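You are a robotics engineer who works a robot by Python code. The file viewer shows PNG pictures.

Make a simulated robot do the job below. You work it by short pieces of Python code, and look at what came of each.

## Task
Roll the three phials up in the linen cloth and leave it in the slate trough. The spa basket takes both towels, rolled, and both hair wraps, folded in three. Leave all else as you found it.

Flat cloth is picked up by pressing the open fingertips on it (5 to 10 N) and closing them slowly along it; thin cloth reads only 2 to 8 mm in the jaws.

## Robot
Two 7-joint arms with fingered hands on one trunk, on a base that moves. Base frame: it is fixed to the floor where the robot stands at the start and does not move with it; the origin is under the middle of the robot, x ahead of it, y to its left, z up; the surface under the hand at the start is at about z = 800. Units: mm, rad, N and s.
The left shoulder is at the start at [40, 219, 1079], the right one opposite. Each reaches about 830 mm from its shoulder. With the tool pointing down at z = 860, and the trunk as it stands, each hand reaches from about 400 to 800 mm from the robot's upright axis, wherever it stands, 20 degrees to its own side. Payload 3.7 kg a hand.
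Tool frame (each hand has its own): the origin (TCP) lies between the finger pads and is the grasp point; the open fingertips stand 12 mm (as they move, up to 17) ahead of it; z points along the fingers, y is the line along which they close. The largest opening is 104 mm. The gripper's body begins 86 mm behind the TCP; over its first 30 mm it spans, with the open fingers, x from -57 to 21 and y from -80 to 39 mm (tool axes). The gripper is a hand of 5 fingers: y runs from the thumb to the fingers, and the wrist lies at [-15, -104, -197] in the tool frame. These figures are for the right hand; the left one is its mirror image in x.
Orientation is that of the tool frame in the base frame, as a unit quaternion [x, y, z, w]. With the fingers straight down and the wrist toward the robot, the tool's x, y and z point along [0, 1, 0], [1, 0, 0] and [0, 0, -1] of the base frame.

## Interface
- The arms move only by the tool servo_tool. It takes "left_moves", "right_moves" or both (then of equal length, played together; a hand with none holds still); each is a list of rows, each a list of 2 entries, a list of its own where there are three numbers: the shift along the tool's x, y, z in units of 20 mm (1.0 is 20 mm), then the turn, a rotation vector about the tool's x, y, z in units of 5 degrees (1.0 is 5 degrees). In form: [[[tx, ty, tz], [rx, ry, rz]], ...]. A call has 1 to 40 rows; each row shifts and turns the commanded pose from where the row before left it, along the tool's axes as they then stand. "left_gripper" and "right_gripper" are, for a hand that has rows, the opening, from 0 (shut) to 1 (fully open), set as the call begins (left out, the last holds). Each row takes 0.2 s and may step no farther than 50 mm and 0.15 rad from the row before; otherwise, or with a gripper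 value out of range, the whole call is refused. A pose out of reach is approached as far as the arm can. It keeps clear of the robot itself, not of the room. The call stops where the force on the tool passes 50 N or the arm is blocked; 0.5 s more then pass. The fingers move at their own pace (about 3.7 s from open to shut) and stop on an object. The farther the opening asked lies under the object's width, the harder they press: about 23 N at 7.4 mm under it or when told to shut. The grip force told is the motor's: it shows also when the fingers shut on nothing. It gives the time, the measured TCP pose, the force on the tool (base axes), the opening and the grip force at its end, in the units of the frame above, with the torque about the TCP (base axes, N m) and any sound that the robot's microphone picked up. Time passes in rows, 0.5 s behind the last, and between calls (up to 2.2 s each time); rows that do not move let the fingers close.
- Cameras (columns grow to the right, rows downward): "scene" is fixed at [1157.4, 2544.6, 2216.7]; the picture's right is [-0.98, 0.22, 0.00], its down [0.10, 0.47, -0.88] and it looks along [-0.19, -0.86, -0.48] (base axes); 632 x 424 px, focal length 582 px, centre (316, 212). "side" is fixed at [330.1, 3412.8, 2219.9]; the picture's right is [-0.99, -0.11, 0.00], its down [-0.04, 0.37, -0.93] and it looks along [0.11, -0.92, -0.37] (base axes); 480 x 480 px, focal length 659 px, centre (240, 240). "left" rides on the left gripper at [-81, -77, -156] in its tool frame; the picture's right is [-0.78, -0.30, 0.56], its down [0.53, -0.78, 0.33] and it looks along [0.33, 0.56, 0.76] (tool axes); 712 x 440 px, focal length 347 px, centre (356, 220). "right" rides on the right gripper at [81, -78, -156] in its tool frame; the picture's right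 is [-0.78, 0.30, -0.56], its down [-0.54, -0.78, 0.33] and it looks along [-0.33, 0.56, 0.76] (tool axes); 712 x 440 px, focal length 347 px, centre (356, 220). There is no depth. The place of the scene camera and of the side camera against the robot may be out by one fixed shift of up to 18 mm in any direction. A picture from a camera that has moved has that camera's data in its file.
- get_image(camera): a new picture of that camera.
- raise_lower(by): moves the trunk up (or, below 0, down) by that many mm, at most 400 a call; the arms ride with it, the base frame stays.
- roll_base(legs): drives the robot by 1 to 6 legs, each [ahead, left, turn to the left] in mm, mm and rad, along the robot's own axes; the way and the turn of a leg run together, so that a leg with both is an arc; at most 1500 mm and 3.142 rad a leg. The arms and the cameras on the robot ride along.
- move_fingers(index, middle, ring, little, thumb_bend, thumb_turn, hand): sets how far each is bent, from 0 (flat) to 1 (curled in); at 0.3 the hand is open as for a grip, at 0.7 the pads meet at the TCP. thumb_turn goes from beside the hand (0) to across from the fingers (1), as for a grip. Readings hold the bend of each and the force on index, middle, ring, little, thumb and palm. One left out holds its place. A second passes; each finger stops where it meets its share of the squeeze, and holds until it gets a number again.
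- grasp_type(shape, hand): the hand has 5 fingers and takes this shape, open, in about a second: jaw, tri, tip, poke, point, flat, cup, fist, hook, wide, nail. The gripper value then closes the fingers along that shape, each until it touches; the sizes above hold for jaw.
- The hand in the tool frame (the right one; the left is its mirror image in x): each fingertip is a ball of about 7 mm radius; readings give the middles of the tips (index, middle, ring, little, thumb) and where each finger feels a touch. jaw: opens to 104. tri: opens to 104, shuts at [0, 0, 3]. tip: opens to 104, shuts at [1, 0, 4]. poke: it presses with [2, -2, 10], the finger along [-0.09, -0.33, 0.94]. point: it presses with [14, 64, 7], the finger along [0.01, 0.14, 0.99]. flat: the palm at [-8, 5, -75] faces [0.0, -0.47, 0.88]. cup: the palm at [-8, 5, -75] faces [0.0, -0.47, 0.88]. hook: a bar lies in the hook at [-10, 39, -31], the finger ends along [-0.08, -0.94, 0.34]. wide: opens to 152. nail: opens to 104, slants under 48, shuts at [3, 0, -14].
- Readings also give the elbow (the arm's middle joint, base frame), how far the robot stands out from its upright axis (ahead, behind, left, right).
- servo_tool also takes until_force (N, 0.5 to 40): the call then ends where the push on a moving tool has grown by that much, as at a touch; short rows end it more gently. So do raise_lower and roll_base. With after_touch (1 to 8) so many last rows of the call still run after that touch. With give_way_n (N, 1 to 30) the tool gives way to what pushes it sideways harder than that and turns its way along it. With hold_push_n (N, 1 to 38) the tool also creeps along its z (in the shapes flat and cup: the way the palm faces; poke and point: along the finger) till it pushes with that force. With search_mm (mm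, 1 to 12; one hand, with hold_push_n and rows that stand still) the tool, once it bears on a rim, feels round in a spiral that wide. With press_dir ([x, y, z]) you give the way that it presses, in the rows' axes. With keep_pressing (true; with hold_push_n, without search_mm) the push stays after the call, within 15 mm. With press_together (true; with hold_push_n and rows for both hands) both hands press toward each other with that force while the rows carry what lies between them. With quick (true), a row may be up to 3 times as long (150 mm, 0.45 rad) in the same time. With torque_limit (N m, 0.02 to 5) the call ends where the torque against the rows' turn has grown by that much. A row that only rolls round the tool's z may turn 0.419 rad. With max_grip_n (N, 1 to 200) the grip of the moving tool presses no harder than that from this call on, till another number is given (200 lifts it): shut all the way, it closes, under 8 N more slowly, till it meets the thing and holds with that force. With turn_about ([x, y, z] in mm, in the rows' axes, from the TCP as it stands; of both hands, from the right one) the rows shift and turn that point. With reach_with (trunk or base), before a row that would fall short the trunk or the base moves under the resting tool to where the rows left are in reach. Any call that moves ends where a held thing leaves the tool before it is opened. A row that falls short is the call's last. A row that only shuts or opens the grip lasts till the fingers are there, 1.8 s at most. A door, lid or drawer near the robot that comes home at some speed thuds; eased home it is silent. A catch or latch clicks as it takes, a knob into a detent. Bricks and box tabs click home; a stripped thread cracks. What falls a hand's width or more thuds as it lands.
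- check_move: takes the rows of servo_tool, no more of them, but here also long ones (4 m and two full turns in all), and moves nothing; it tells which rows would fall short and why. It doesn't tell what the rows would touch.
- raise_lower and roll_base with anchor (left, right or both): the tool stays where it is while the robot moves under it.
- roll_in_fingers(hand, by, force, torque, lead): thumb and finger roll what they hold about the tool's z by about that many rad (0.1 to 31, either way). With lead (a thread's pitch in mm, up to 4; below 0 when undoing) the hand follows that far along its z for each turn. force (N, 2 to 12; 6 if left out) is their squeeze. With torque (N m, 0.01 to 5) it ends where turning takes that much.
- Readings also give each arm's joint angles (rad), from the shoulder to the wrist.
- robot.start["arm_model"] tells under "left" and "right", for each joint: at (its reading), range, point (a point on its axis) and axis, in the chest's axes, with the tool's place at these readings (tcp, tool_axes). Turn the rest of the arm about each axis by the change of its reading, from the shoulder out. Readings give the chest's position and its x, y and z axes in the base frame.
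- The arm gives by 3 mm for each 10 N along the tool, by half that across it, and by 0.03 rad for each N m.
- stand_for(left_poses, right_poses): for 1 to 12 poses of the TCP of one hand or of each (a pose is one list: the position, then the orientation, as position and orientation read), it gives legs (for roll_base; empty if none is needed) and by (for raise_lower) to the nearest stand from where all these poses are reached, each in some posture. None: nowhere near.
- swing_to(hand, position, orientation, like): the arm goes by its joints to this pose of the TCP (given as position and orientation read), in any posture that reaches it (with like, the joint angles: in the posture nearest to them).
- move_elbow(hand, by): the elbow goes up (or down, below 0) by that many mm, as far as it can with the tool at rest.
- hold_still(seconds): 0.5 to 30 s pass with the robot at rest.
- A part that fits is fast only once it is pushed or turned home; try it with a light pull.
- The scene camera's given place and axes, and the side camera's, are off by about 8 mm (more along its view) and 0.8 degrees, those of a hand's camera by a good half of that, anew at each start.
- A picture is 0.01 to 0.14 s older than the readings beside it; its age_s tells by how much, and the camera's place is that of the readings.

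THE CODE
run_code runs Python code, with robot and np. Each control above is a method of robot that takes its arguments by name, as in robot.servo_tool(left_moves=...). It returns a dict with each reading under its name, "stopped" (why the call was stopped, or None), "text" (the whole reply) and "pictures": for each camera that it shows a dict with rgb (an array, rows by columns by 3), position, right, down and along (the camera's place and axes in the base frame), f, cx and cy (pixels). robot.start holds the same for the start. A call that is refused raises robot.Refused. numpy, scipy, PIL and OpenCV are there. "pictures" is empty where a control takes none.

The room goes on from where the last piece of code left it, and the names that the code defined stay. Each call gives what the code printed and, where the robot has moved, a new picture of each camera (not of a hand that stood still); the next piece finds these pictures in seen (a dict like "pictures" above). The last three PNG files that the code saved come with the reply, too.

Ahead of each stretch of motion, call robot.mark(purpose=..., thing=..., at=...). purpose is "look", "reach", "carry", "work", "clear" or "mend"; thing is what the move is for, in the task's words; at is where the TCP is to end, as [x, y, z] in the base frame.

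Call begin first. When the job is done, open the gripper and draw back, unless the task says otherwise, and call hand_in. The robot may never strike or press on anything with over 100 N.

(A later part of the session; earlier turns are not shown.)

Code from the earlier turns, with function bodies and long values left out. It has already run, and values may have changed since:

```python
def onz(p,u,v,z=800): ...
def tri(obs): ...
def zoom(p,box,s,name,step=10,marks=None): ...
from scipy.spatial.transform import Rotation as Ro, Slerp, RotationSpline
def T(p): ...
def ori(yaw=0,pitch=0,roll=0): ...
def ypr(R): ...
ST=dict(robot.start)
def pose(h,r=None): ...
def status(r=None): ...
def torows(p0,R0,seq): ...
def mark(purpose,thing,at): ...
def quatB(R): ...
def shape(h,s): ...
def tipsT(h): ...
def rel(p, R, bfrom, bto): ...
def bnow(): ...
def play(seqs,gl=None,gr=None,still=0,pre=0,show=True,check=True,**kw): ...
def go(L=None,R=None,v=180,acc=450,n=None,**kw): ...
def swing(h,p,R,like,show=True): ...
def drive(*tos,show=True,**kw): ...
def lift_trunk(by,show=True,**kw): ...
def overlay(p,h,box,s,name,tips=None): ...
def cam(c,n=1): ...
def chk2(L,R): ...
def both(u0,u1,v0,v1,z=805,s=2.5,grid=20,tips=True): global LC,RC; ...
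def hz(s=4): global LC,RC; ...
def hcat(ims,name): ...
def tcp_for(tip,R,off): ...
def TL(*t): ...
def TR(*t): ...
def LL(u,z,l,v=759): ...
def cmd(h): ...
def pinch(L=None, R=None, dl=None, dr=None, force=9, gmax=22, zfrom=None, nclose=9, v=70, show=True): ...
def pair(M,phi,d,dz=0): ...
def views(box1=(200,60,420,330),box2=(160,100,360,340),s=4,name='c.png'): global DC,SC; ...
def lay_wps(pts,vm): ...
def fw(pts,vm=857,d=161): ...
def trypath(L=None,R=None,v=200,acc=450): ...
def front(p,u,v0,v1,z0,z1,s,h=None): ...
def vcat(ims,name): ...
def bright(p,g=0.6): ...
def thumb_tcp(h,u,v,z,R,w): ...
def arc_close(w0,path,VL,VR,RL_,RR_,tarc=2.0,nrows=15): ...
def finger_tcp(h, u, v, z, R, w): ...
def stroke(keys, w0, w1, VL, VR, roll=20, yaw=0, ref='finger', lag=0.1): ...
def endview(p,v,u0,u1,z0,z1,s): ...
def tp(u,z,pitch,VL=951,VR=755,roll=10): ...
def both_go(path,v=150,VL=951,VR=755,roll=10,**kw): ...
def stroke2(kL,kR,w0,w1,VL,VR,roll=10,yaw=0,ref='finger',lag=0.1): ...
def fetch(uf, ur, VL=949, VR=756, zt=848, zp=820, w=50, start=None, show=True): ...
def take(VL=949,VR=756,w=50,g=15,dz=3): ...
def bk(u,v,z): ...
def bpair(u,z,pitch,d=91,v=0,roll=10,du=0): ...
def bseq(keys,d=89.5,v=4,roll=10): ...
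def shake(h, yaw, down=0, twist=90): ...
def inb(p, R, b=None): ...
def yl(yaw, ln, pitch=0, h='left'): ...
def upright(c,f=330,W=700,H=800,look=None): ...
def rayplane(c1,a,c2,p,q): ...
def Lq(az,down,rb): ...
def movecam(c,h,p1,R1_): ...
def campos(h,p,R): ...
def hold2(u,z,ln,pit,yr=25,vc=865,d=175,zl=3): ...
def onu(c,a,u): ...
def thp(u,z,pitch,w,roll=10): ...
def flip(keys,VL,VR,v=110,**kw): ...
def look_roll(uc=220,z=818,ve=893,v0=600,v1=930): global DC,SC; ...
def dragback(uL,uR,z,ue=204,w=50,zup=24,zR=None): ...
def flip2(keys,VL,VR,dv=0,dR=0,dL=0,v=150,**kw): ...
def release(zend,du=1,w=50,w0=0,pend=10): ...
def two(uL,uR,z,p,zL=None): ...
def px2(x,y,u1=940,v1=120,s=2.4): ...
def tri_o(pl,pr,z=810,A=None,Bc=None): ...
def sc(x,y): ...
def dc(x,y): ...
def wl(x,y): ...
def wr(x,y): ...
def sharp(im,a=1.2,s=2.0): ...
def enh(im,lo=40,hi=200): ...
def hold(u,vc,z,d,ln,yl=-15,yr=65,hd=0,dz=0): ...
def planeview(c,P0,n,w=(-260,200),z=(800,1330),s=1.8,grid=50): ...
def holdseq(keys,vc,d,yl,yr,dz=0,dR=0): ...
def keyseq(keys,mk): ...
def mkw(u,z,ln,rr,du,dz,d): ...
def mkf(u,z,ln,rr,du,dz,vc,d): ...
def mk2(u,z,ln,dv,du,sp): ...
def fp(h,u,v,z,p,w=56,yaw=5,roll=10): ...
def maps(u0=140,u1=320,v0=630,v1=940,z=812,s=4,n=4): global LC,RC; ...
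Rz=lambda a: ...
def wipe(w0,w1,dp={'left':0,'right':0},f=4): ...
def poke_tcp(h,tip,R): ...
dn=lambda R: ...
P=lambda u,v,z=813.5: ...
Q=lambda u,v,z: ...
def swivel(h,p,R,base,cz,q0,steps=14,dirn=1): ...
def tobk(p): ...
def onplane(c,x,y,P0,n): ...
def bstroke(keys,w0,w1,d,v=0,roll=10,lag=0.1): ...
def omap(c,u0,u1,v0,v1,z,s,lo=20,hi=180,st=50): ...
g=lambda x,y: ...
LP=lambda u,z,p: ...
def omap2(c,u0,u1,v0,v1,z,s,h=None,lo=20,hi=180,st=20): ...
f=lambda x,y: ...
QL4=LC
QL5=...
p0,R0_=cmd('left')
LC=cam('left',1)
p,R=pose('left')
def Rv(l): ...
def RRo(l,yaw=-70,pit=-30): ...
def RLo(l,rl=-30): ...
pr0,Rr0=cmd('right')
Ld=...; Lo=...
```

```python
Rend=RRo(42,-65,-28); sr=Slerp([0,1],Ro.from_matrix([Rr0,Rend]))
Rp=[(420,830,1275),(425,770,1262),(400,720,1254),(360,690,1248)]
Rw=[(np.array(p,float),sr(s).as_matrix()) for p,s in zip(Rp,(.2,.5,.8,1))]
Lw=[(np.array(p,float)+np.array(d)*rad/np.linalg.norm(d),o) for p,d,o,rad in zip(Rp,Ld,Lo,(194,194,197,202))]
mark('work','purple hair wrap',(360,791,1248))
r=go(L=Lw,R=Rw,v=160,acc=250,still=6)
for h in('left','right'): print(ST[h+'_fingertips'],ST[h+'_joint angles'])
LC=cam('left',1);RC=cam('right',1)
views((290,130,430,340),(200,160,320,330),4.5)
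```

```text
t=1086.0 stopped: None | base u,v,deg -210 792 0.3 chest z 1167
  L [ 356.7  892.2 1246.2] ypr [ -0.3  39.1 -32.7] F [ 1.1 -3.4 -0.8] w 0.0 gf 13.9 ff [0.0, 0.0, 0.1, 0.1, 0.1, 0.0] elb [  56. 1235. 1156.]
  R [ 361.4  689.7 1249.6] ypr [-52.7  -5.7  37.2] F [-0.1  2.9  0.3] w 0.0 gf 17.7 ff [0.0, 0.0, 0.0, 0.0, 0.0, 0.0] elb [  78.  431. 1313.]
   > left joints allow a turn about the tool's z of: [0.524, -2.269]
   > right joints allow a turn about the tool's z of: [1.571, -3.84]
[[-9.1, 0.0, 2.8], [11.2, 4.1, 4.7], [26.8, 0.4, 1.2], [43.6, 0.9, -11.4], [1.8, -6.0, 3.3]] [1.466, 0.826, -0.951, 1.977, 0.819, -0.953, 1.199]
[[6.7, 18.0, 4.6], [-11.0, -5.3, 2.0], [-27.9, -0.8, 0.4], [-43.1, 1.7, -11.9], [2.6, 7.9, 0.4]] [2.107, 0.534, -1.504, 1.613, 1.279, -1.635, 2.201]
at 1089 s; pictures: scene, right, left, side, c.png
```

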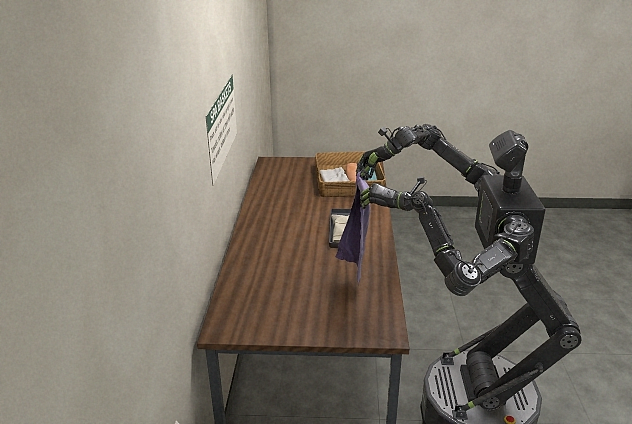

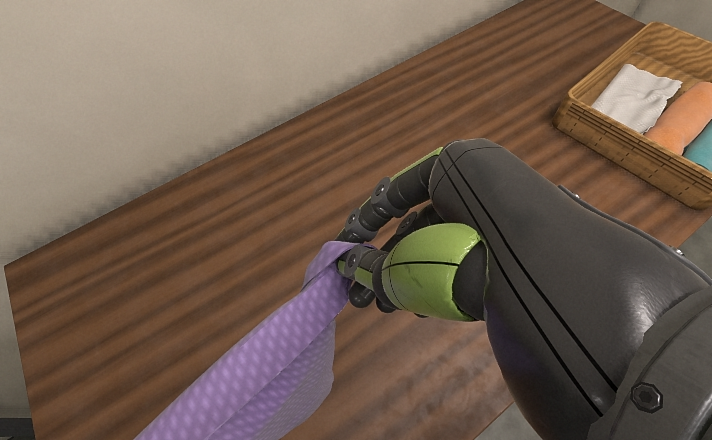

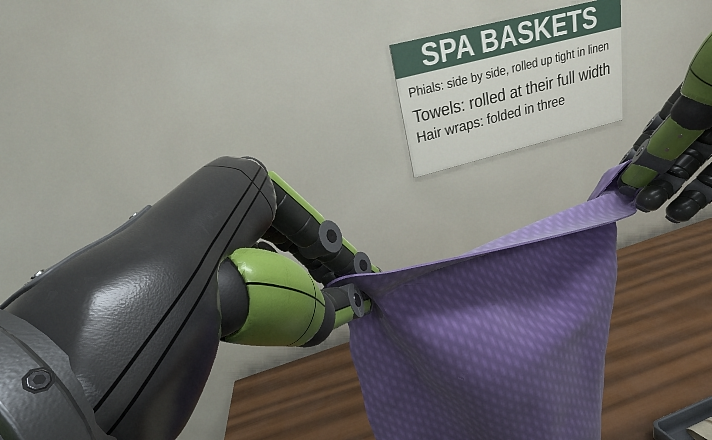

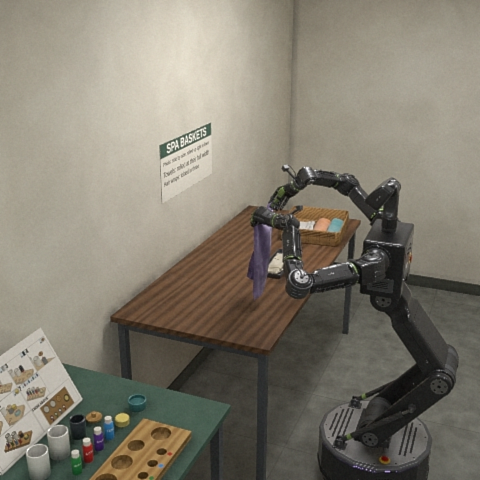

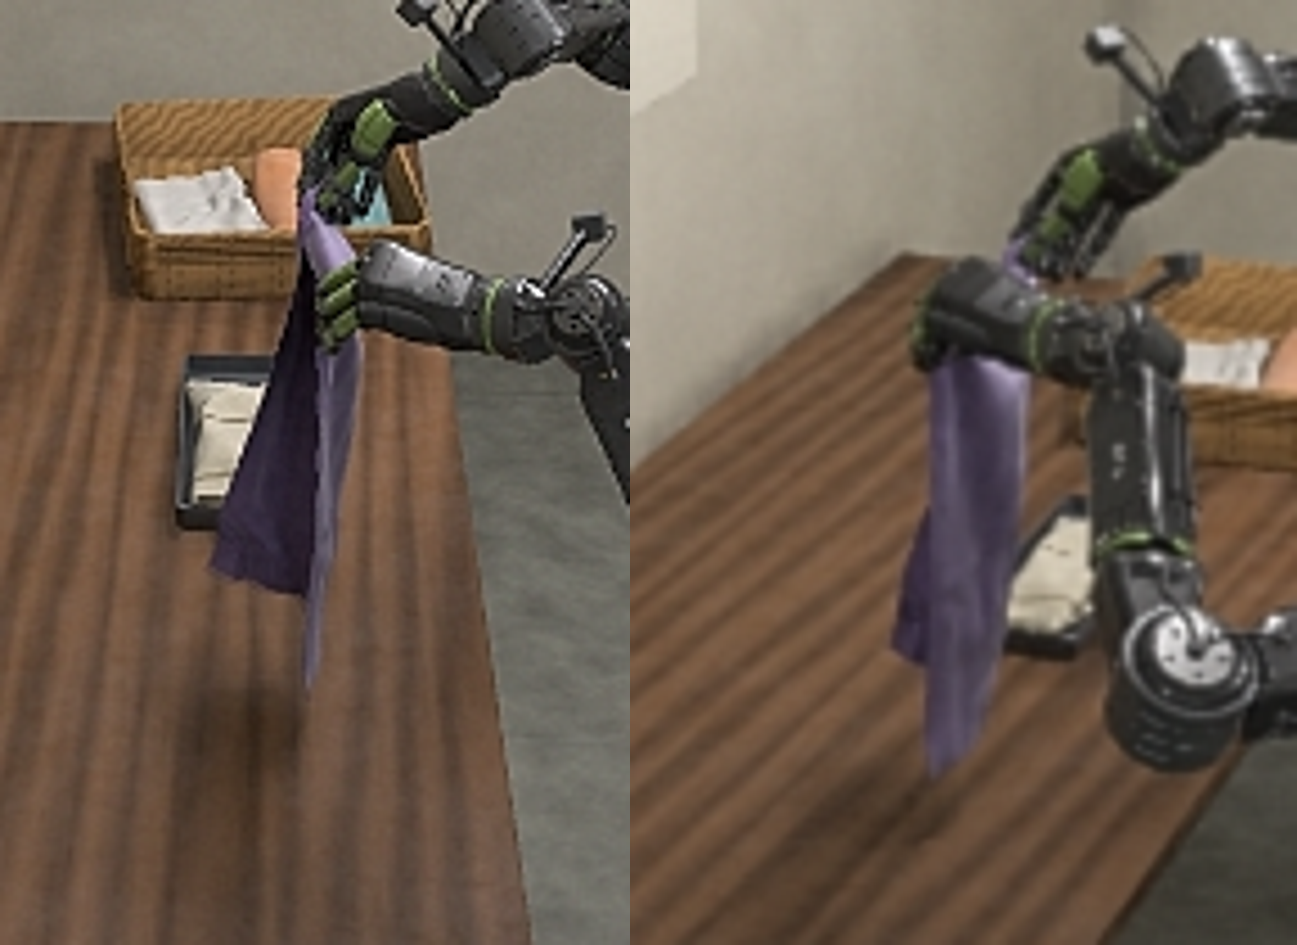

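```python
SC=cam('scene',4);DC=cam('side',4)
hcat([enh(zoom(SC,(325,165,385,295),8,None,step=10),10,150),enh(zoom(DC,(235,200,295,310),8*130/110,None,step=10),10,150)],'c.png')
def fix(px): return (px[0]-5,px[1]+2.5)
print('A',tri([(SC,337,256),(DC,*fix((247,276)))]))
print('B',tri([(SC,359,283),(DC,*fix((255,299)))]))
RC=cam('right',2); enh(sharp(zoom(RC,(120,200,420,440),3.5,None,step=20),0.6),5,170).save('a.png')
for z in(870,900): print(z,'A',onz(SC,337,256,z).round(),onz(DC,*fix((247,276)),z).round(),'kink',onz(SC,358,262,z).round(),'B',onz(SC,359,283,z).round(),'Rcam',onz(RC,333,385,z).round())
```

```text
A (array([456.6, 754.7, 909.3]), [np.float64(6.90499140191875), np.float64(6.90499140191857)])
B (array([368.2, 878.6, 864.6]), [np.float64(7.949403404236169), np.float64(7.94940340423628)])
870 A [455. 682. 870.] [485. 691. 870.] kink [367. 724. 870.] B [366. 873. 870.] Rcam [371. 745. 870.]
900 A [455. 728. 900.] [462. 751. 900.] kink [369. 769. 900.] B [368. 915. 900.] Rcam [367. 743. 900.]
at 1089 s; pictures: c.png, a.png
```

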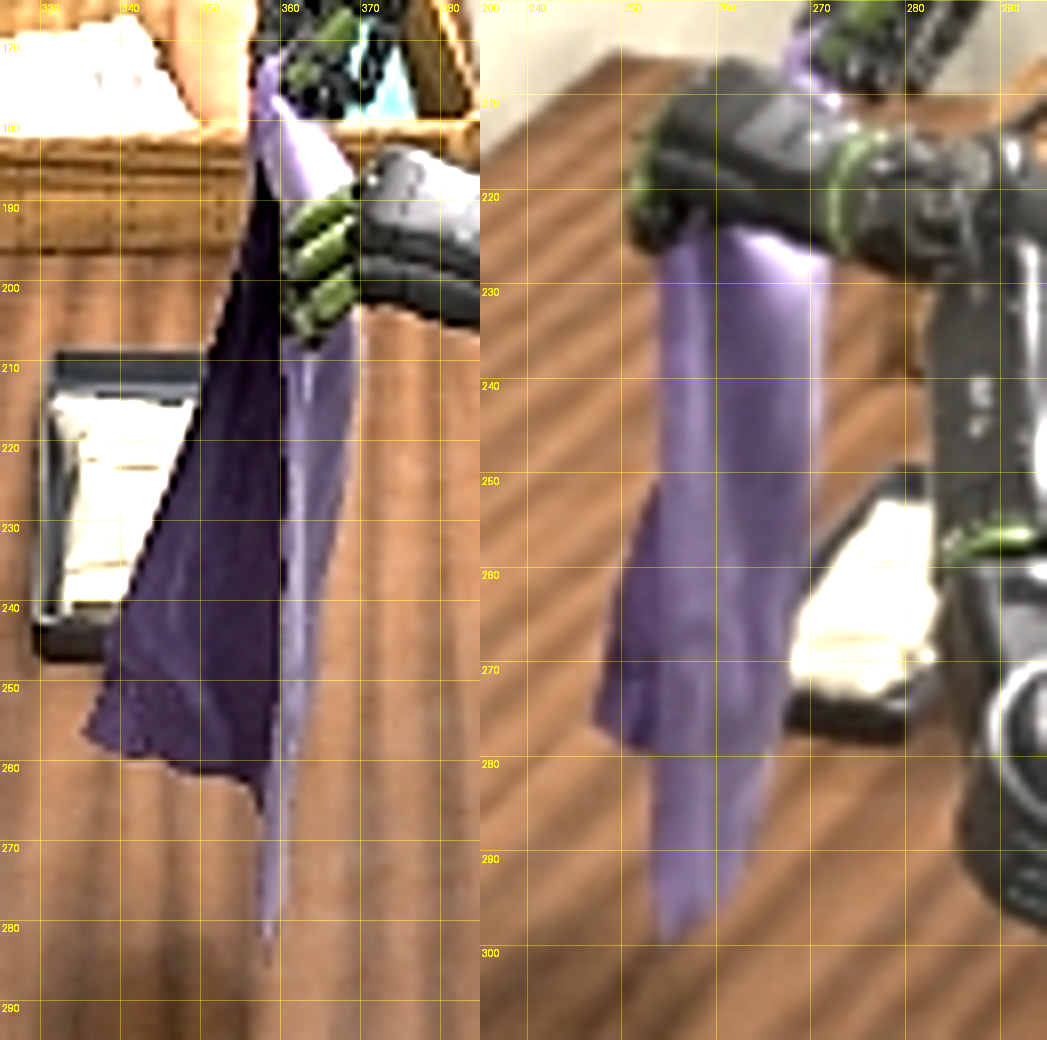

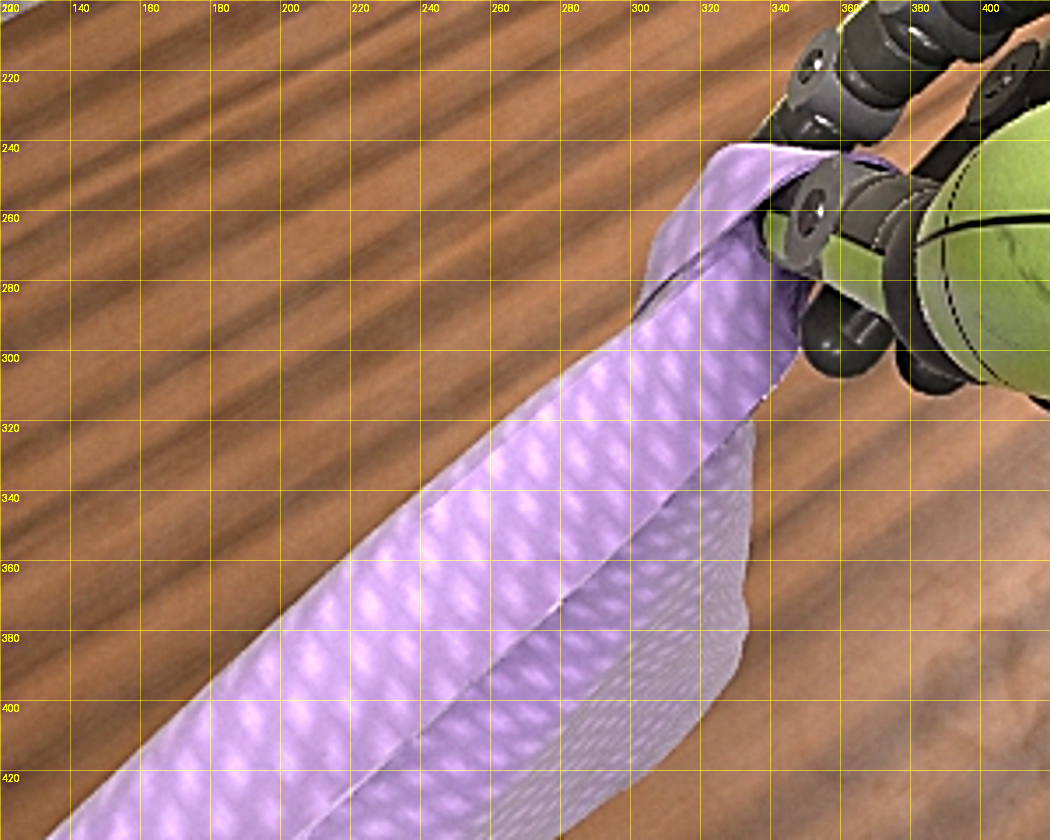

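```python
for l,yaw,pit in((30,-90,-50),(20,-90,-55),(25,-105,-45),(10,-90,-60),(35,-110,-50),(0,-90,-60),(20,-120,-40)):
    Rq=RRo(l,yaw,pit); p=np.array([335,690,1215.])
    t=trypath(L=[((335,890,1215),RLo(30,-25))],R=[(p,Rq)],v=150)
    print(l,yaw,pit,'x',Rq[:,0].round(2),'z',Rq[:,2].round(2),'wr',(Rq@np.array([-15,-104,-197])).round(),t[:170])
```

```text
30 -90 -50 x [0.9 0.  0.5] z [ 0.3  0.8 -0.6] wr [-116.  -84.  171.] N=9 every row is in reach
20 -90 -55 x [0.9 0.  0.3] z [ 0.2  0.8 -0.5] wr [ -82. -102.  181.] N=10 every row is in reach
25 -105 -45 x [ 0.9 -0.3  0.4] z [ 0.5  0.7 -0.6] wr [-119.  -60.  180.] N=10 every row is in reach
10 -90 -60 x [1.  0.  0.2] z [ 0.1  0.9 -0.5] wr [ -48. -119.  183.] N=12 every row is in reach
35 -110 -50 x [ 0.8 -0.3  0.5] z [ 0.6  0.7 -0.4] wr [-153.  -74.  144.] N=11 every row is in reach
0 -90 -60 x [1. 0. 0.] z [-0.   0.9 -0.5] wr [ -15. -119.  189.] N=13 every row is in reach
20 -120 -40 x [ 0.8 -0.5  0.3] z [ 0.6  0.6 -0.6] wr [-109.  -33.  192.] N=13 every row is in reach
at 1089 s; pictures: scene, side
```

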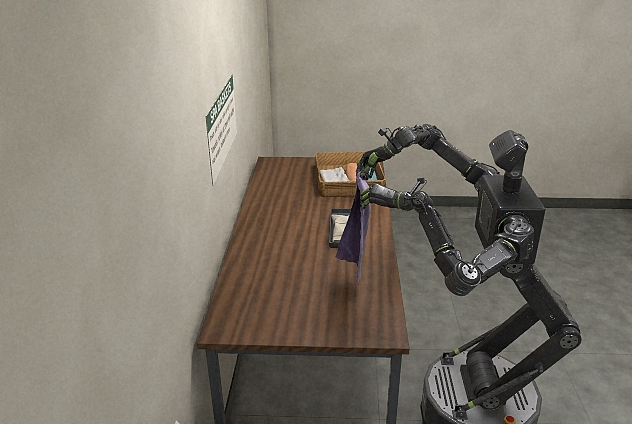

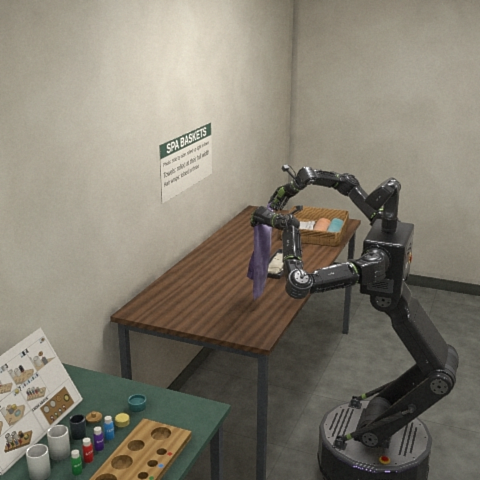

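```python
gR=np.array([4,13,3.]); gL=np.array([-3,-3,3.])
pR,RR_=pose('right'); pL,RL_=pose('left'); print((pR+RR_@gR).round(1),(pL+RL_@gL).round(1))
def PR(u,z,l,yaw=-90,pit=-58,v=682):
    Rq=RRo(l,yaw,pit); return (np.array([u,v,z],float)-Rq@gR,Rq)
def PL(u,z,l,rl=-20,v=889):
    Rq=RLo(l,rl); return (np.array([u,v,z],float)-Rq@gL,Rq)
for l in(-20,-40,-60,-90):
    for pit in(-60,-75):
        t=trypath(L=[PL(345,1225,33),PL(335,1205,28)],R=[PR(345,1225,10,-85,-50),PR(335,1205,l,-90,pit)],v=150)
        print(l,pit,t[:200].replace('\n',' '))
```

```text
[ 373.2  682.4 1248.3] [ 354.9  888.1 1243.6]
-20 -60 N=16 every row is in reach
-20 -75 N=17 every row is in reach
-40 -60 N=20 right hand would fall short: row 16, 17, 18, 19 (row 16: joint 5, 6 at its end (1 is at the shoulder); short by 2.0 mm and 0.087 rad; no clear posture reaches the last pose from here; it does wit
-40 -75 N=20 right hand would fall short: row 17, 18, 19 (row 17: joint 5, 6 at its end (1 is at the shoulder); short by 2.0 mm and 0.087 rad; no clear posture reaches the last pose from here; it does with th
-60 -60 N=23 right hand would fall short: row 15, 16, 17, 18, 19, 20, 21, 22 (row 15: joint 5, 6 at its end (1 is at the shoulder); short by 2.0 mm and 0.105 rad; no clear posture reaches the last pose from h
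-60 -75 N=24 right hand would fall short: row 17, 18, 19, 20, 21, 22, 23 (row 17: joint 5, 6 at its end (1 is at the shoulder); short by 2.0 mm and 0.105 rad; no clear posture reaches the last pose from here;
-90 -60 N=28 right hand would fall short: row 15, 16, 17, 18, 19, 20, 21, 22, 23, 24, 25, 26, 27 (row 15: joint 5, 6 at its end (1 is at the shoulder); short by 2.0 mm and 0.105 rad; no clear posture reaches 
-90 -75 N=29 right hand would fall short: row 16, 17, 18, 19, 20, 21, 22, 23, 24, 25, 26, 27, 28 (row 16: joint 5, 6 at its end (1 is at the shoulder); short by 2.0 mm and 0.105 rad; no clear posture reaches
at 1089 s; pictures: scene, side
```

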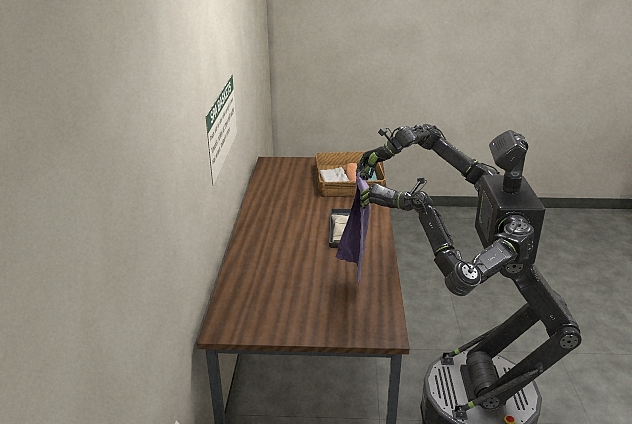

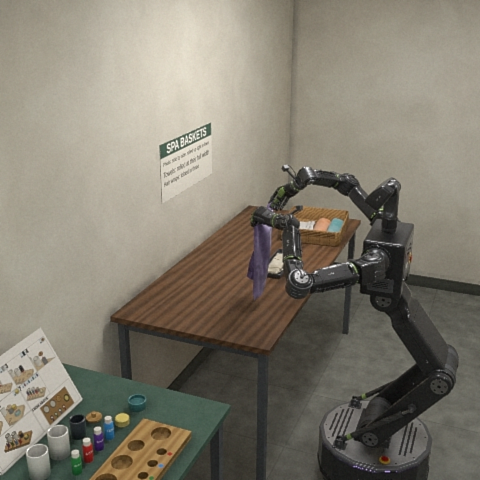

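```python
mark('work','purple hair wrap',(178,786,1087))
r=go(L=[PL(349,1228,34,-26,887.5),PL(340,1210,28,-20,887)],R=[PR(354,1230,22,-80,-44,683),PR(336,1208,2,-92,-58,683)],v=130,acc=220,still=6)
for h in('left','right'): print(ST[h+'_fingertips'],ST[h+'_joint angles'])
SC=cam('scene',3);DC=cam('side',3)
hcat([enh(zoom(SC,(325,165,395,305),7,None,step=10),10,150),enh(zoom(DC,(235,200,305,320),7*140/120,None,step=10),10,150)],'c.png')
```

```text
t=1093.1 stopped: None | base u,v,deg -210 792 0.3 chest z 1168
  L [ 343.1  890.8 1212.5] ypr [ -0.6  29.2 -20.4] F [ 0.7 -1.1 -0.6] w 0.0 gf 13.9 ff [0.0, 0.0, 0.0, 0.0, 0.0, 0.1] elb [  72. 1217. 1179.]
  R [ 332.   687.2 1220.8] ypr [-88.4 -57.9   3.2] F [0.4 0.4 0. ] w 0.0 gf 18.3 ff [0.0, 0.0, 0.0, 0.1, 0.1, 0.1] elb [  99.  429. 1267.]
   > left joints allow a turn about the tool's z of: [3.665, -2.094]
   > right joints allow a turn about the tool's z of: [0.524, -4.014]
[[-9.0, -1.3, 3.1], [11.2, 4.1, 4.7], [26.8, 0.4, 1.2], [43.6, 0.9, -11.4], [1.8, -6.0, 3.3]] [1.571, 0.749, -1.031, 1.99, 0.866, -1.278, 1.204]
[[7.2, 19.2, 5.4], [-11.0, -5.3, 2.0], [-27.9, -0.8, 0.4], [-43.1, 1.7, -11.9], [2.0, 8.7, -0.1]] [1.911, 0.541, -1.297, 1.161, 1.941, -1.815, 2.381]
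at 1093 s; pictures: scene, right, left, side, c.png
```

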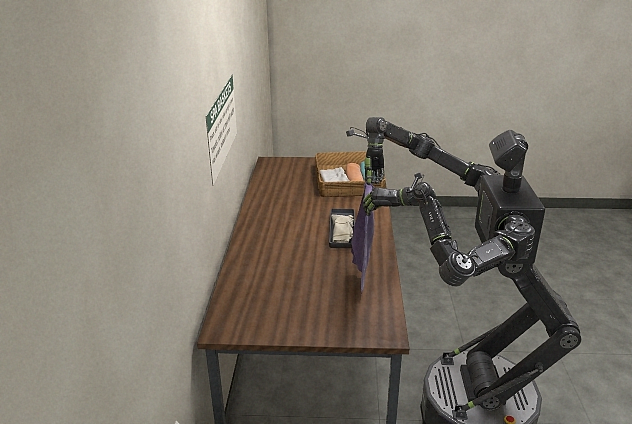

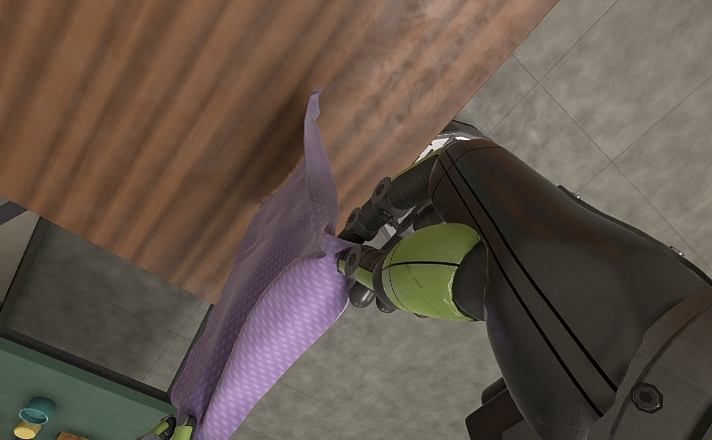

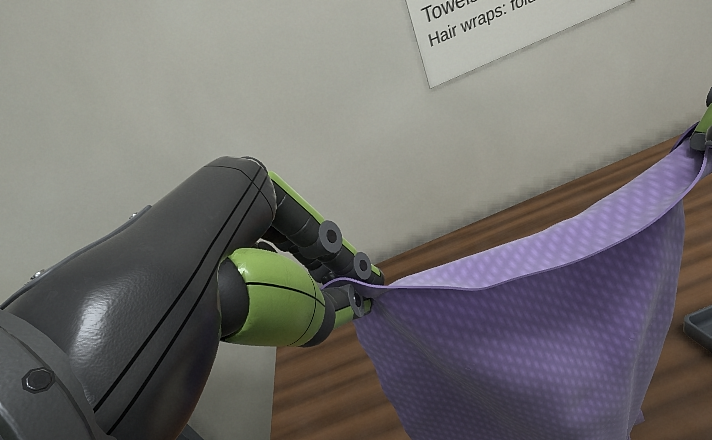

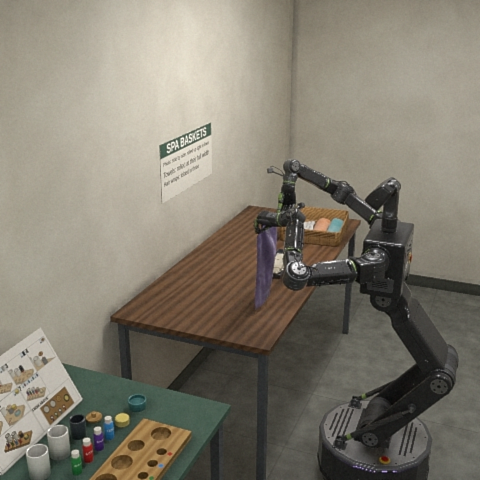

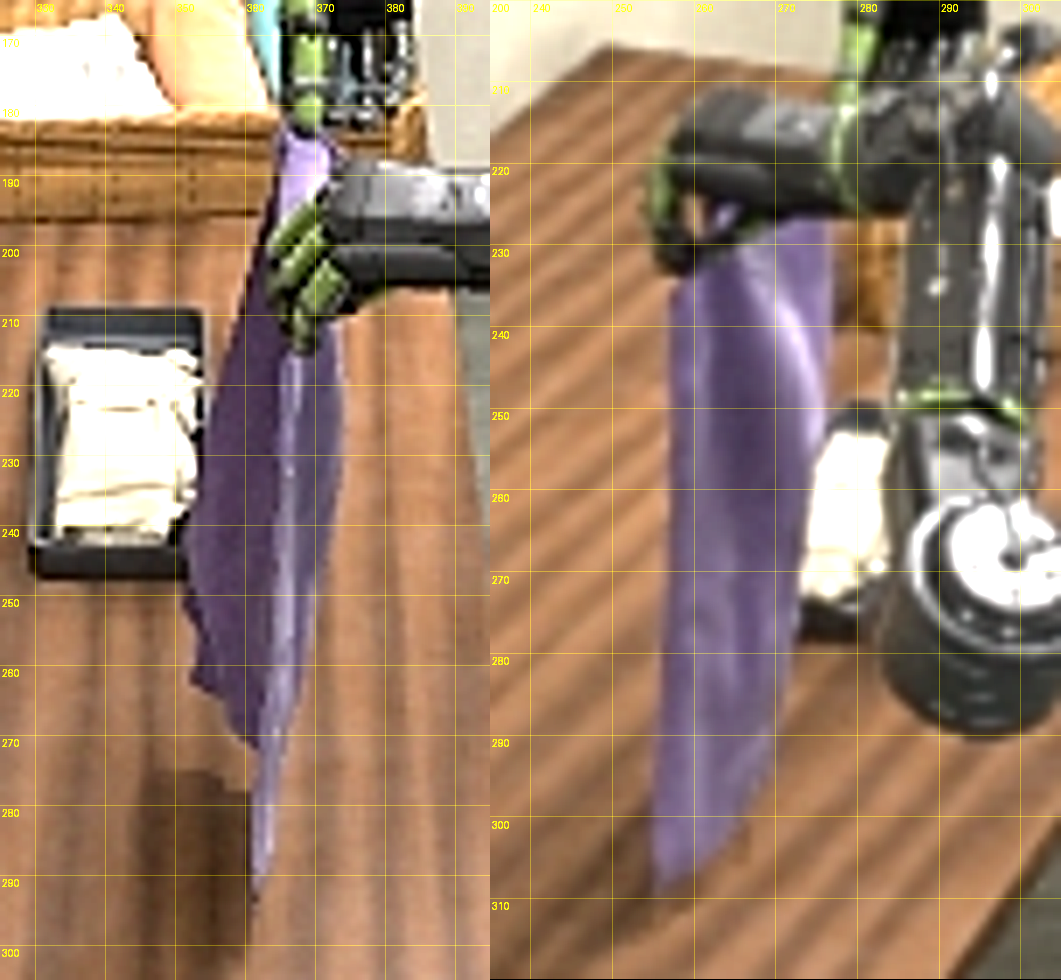

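```python
import inspect
status()
```

```text
t=1093.1 stopped: None | base u,v,deg -210 792 0.3 chest z 1168
  L [ 343.1  890.8 1212.5] ypr [ -0.6  29.2 -20.4] F [ 0.7 -1.1 -0.6] w 0.0 gf 13.9 ff [0.0, 0.0, 0.0, 0.0, 0.0, 0.1] elb [  72. 1217. 1179.]
  R [ 332.   687.2 1220.8] ypr [-88.4 -57.9   3.2] F [0.4 0.4 0. ] w 0.0 gf 18.3 ff [0.0, 0.0, 0.0, 0.1, 0.1, 0.1] elb [  99.  429. 1267.]
   > left joints allow a turn about the tool's z of: [3.665, -2.094]
   > right joints allow a turn about the tool's z of: [0.524, -4.014]
at 1093 s; pictures: none, as the robot has not moved
```

```python
print(gL,gR)
views()
LC=cam('left',3);RC=cam('right',3)
from PIL import Image
Image.fromarray(LC['rgb'].astype(np.uint8)).save('a.png');Image.fromarray(RC['rgb'].astype(np.uint8)).save('b.png')
```

```text
[-3. -3.  3.] [ 4. 13.  3.]
at 1093 s; pictures: c.png, a.png, b.png
```

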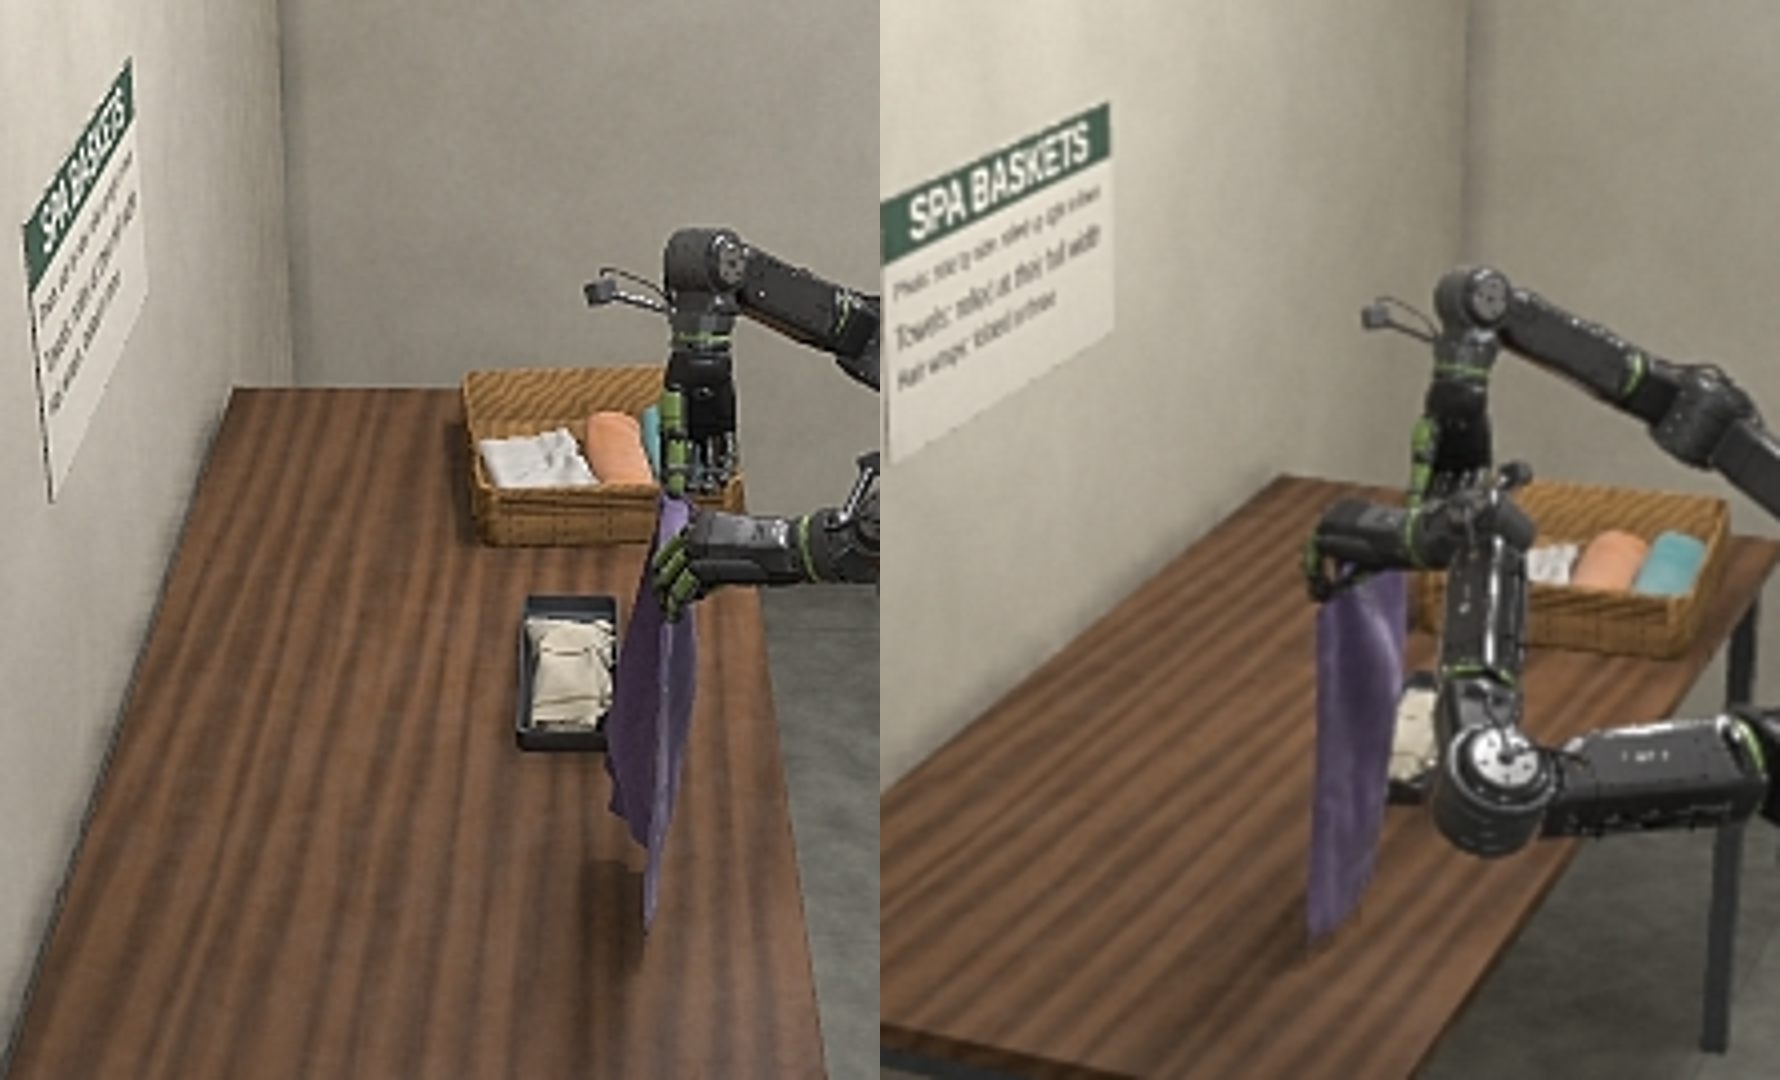

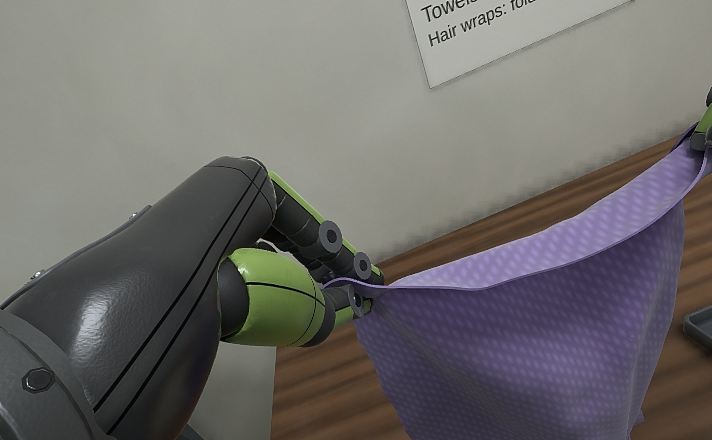

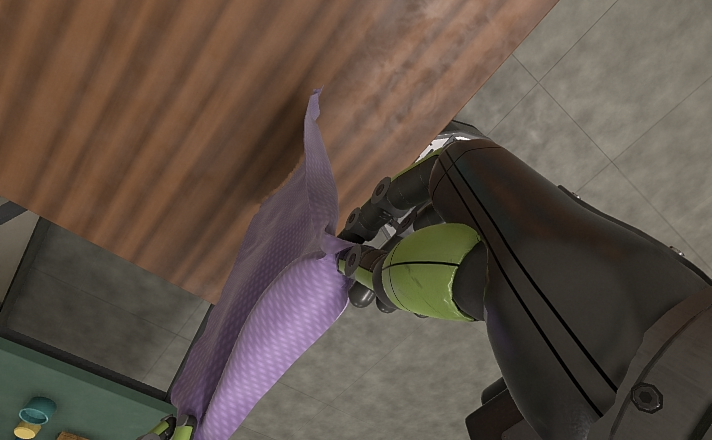

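```python
def mkP(uL,zL,lL,uR,zR,lR,vL=887,vR=683,yaw=-92,pit=-58):
    return PL(uL,zL,lL,-20,vL),PR(uR,zR,lR,yaw,pit,vR)
kA=[(0,340,1210,28,336,1208,2),(0.7,301,1176,18,297,1174,-2),(1.2,255,1145,10,251,1143,-6),(1.8,205,1115,0,201,1113,-12),(2.6,178,1087,-8,176,1085,-16)]
kB=[(3.0,181,1059,-12,179,1057,-18),(3.4,197,1028,-16,194,1026,-20),(3.8,230,995,-20,225,993,-20),(4.4,300,925,-28,293,924,-20),(5.0,370,856,-34,361,858,-20),(5.6,404,830,-36,394,835,-20)]
sq=keyseq(kA+kB,mkP)
def chk(sq):
    t=robot.check_move(**{h+'_moves':torows(*cmd(h),sq[h]) for h in sq})['text']
    print('\n'.join(l for l in t.split('\n') if 'fingertips' not in l))
chk(sq)
print(ST['left_joint angles'] if 'left_joint angles' in ST else [k for k in ST if k.startswith('left')])
```

```text
left hand would fall short: row 28 (row 28: the arm is stretched; short by 5.0 mm and 0.0 rad; the last pose is in reach with the trunk moved by -50.0 mm; with reach_with the robot looks for a place from which the rows are in reach)
right hand would fall short: row 28 (row 28: the arm is stretched; short by 8.0 mm and 0.0 rad; the last pose is in reach with the trunk moved by -100.0 mm; with reach_with the robot looks for a place from which the rows are in reach)
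[1.571, 0.749, -1.031, 1.99, 0.866, -1.278, 1.204]
at 1093 s; pictures: scene, side
```

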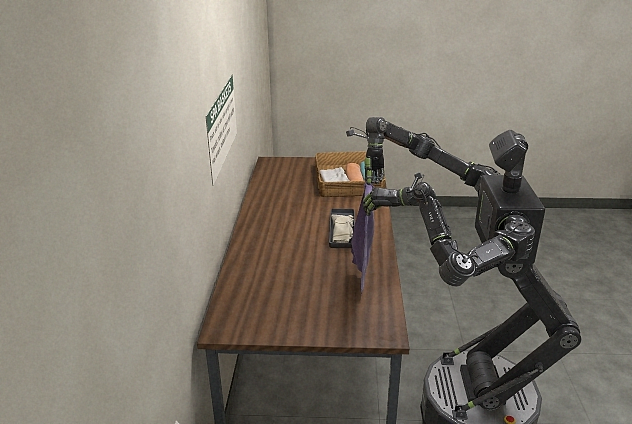

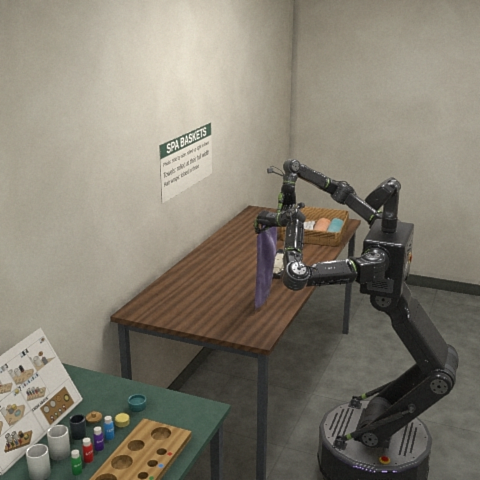

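```python
for lL,lR in[(-25,-10),(-20,-5),(-15,0)]:
    kB=[(3.0,181,1059,-12,179,1057,-18),(3.4,197,1028,-16,194,1026,-20),(3.8,230,995,-20,225,993,-20),(4.4,300,925,-25,293,924,-20),(5.0,370,856,lL,361,858,lR-4),(5.6,404,830,lL,394,835,lR),(6.4,440,828,lL+8,435,835,lR+5)]
    print(lL,lR); chk(keyseq(kA+kB,mkP))
print(ST['chest position'],T(ST['chest position']))
```

```text
-25 -10
every row is in reach
-20 -5
every row is in reach
-15 0
every row is in reach
[8.6, 818.2, 1167.5] [-204.8  792.2 1167.5]
at 1093 s; pictures: scene, side
```

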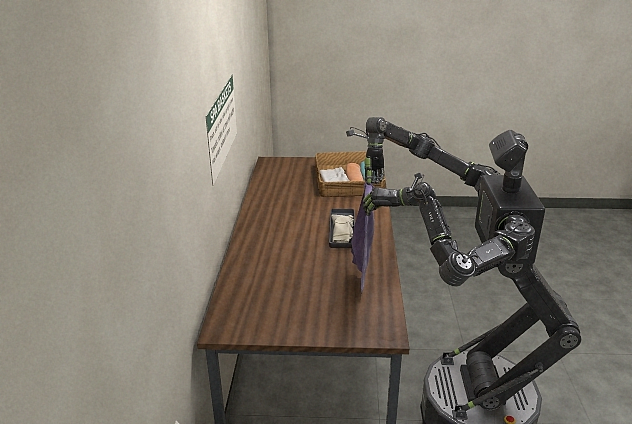

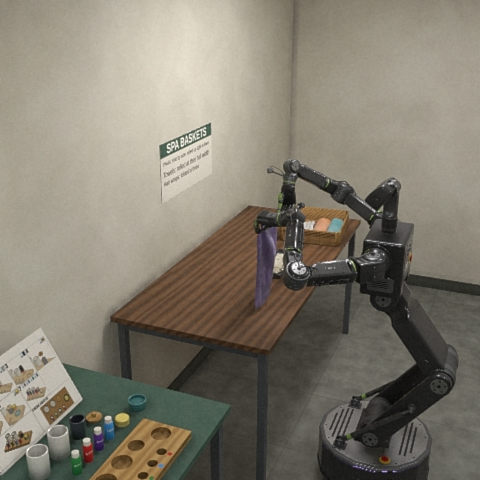

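```python
mark('work','hair wrap (purple): lay the first third',(178,785,1087))
play(keyseq(kA,mkP))
views((230,130,420,340),(190,150,340,330),5)
LC=cam('left',3);RC=cam('right',3)
omap(RC,140,420,620,960,805,3).save('a.png'); omap(SC,140,460,600,980,805,2.5).save('b.png')
```

```text
t=1096.2 stopped: None | base u,v,deg -210 792 0.3 chest z 1168
  L [ 183.9  891.4 1085.1] ypr [ -0.7  -7.1 -20.2] F [ 0.9 -1.8 -0.8] w 0.0 gf 13.9 ff [0.0, 0.0, 0.0, 0.0, 0.0, 0.0] elb [  52. 1240. 1162.]
  R [ 174.9  684.6 1098.9] ypr [-115.2  -53.6  -29.1] F [0.4 0.7 0.1] w 0.0 gf 17.8 ff [0.0, 0.1, 0.0, 0.1, 0.0, 0.1] elb [  53.  346. 1200.]
   > left joints allow a turn about the tool's z of: [4.014, -2.443]
   > right joints allow a turn about the tool's z of: [0.873, -2.094]
at 1098 s; pictures: scene, right, left, side, c.png, a.png, b.png
```

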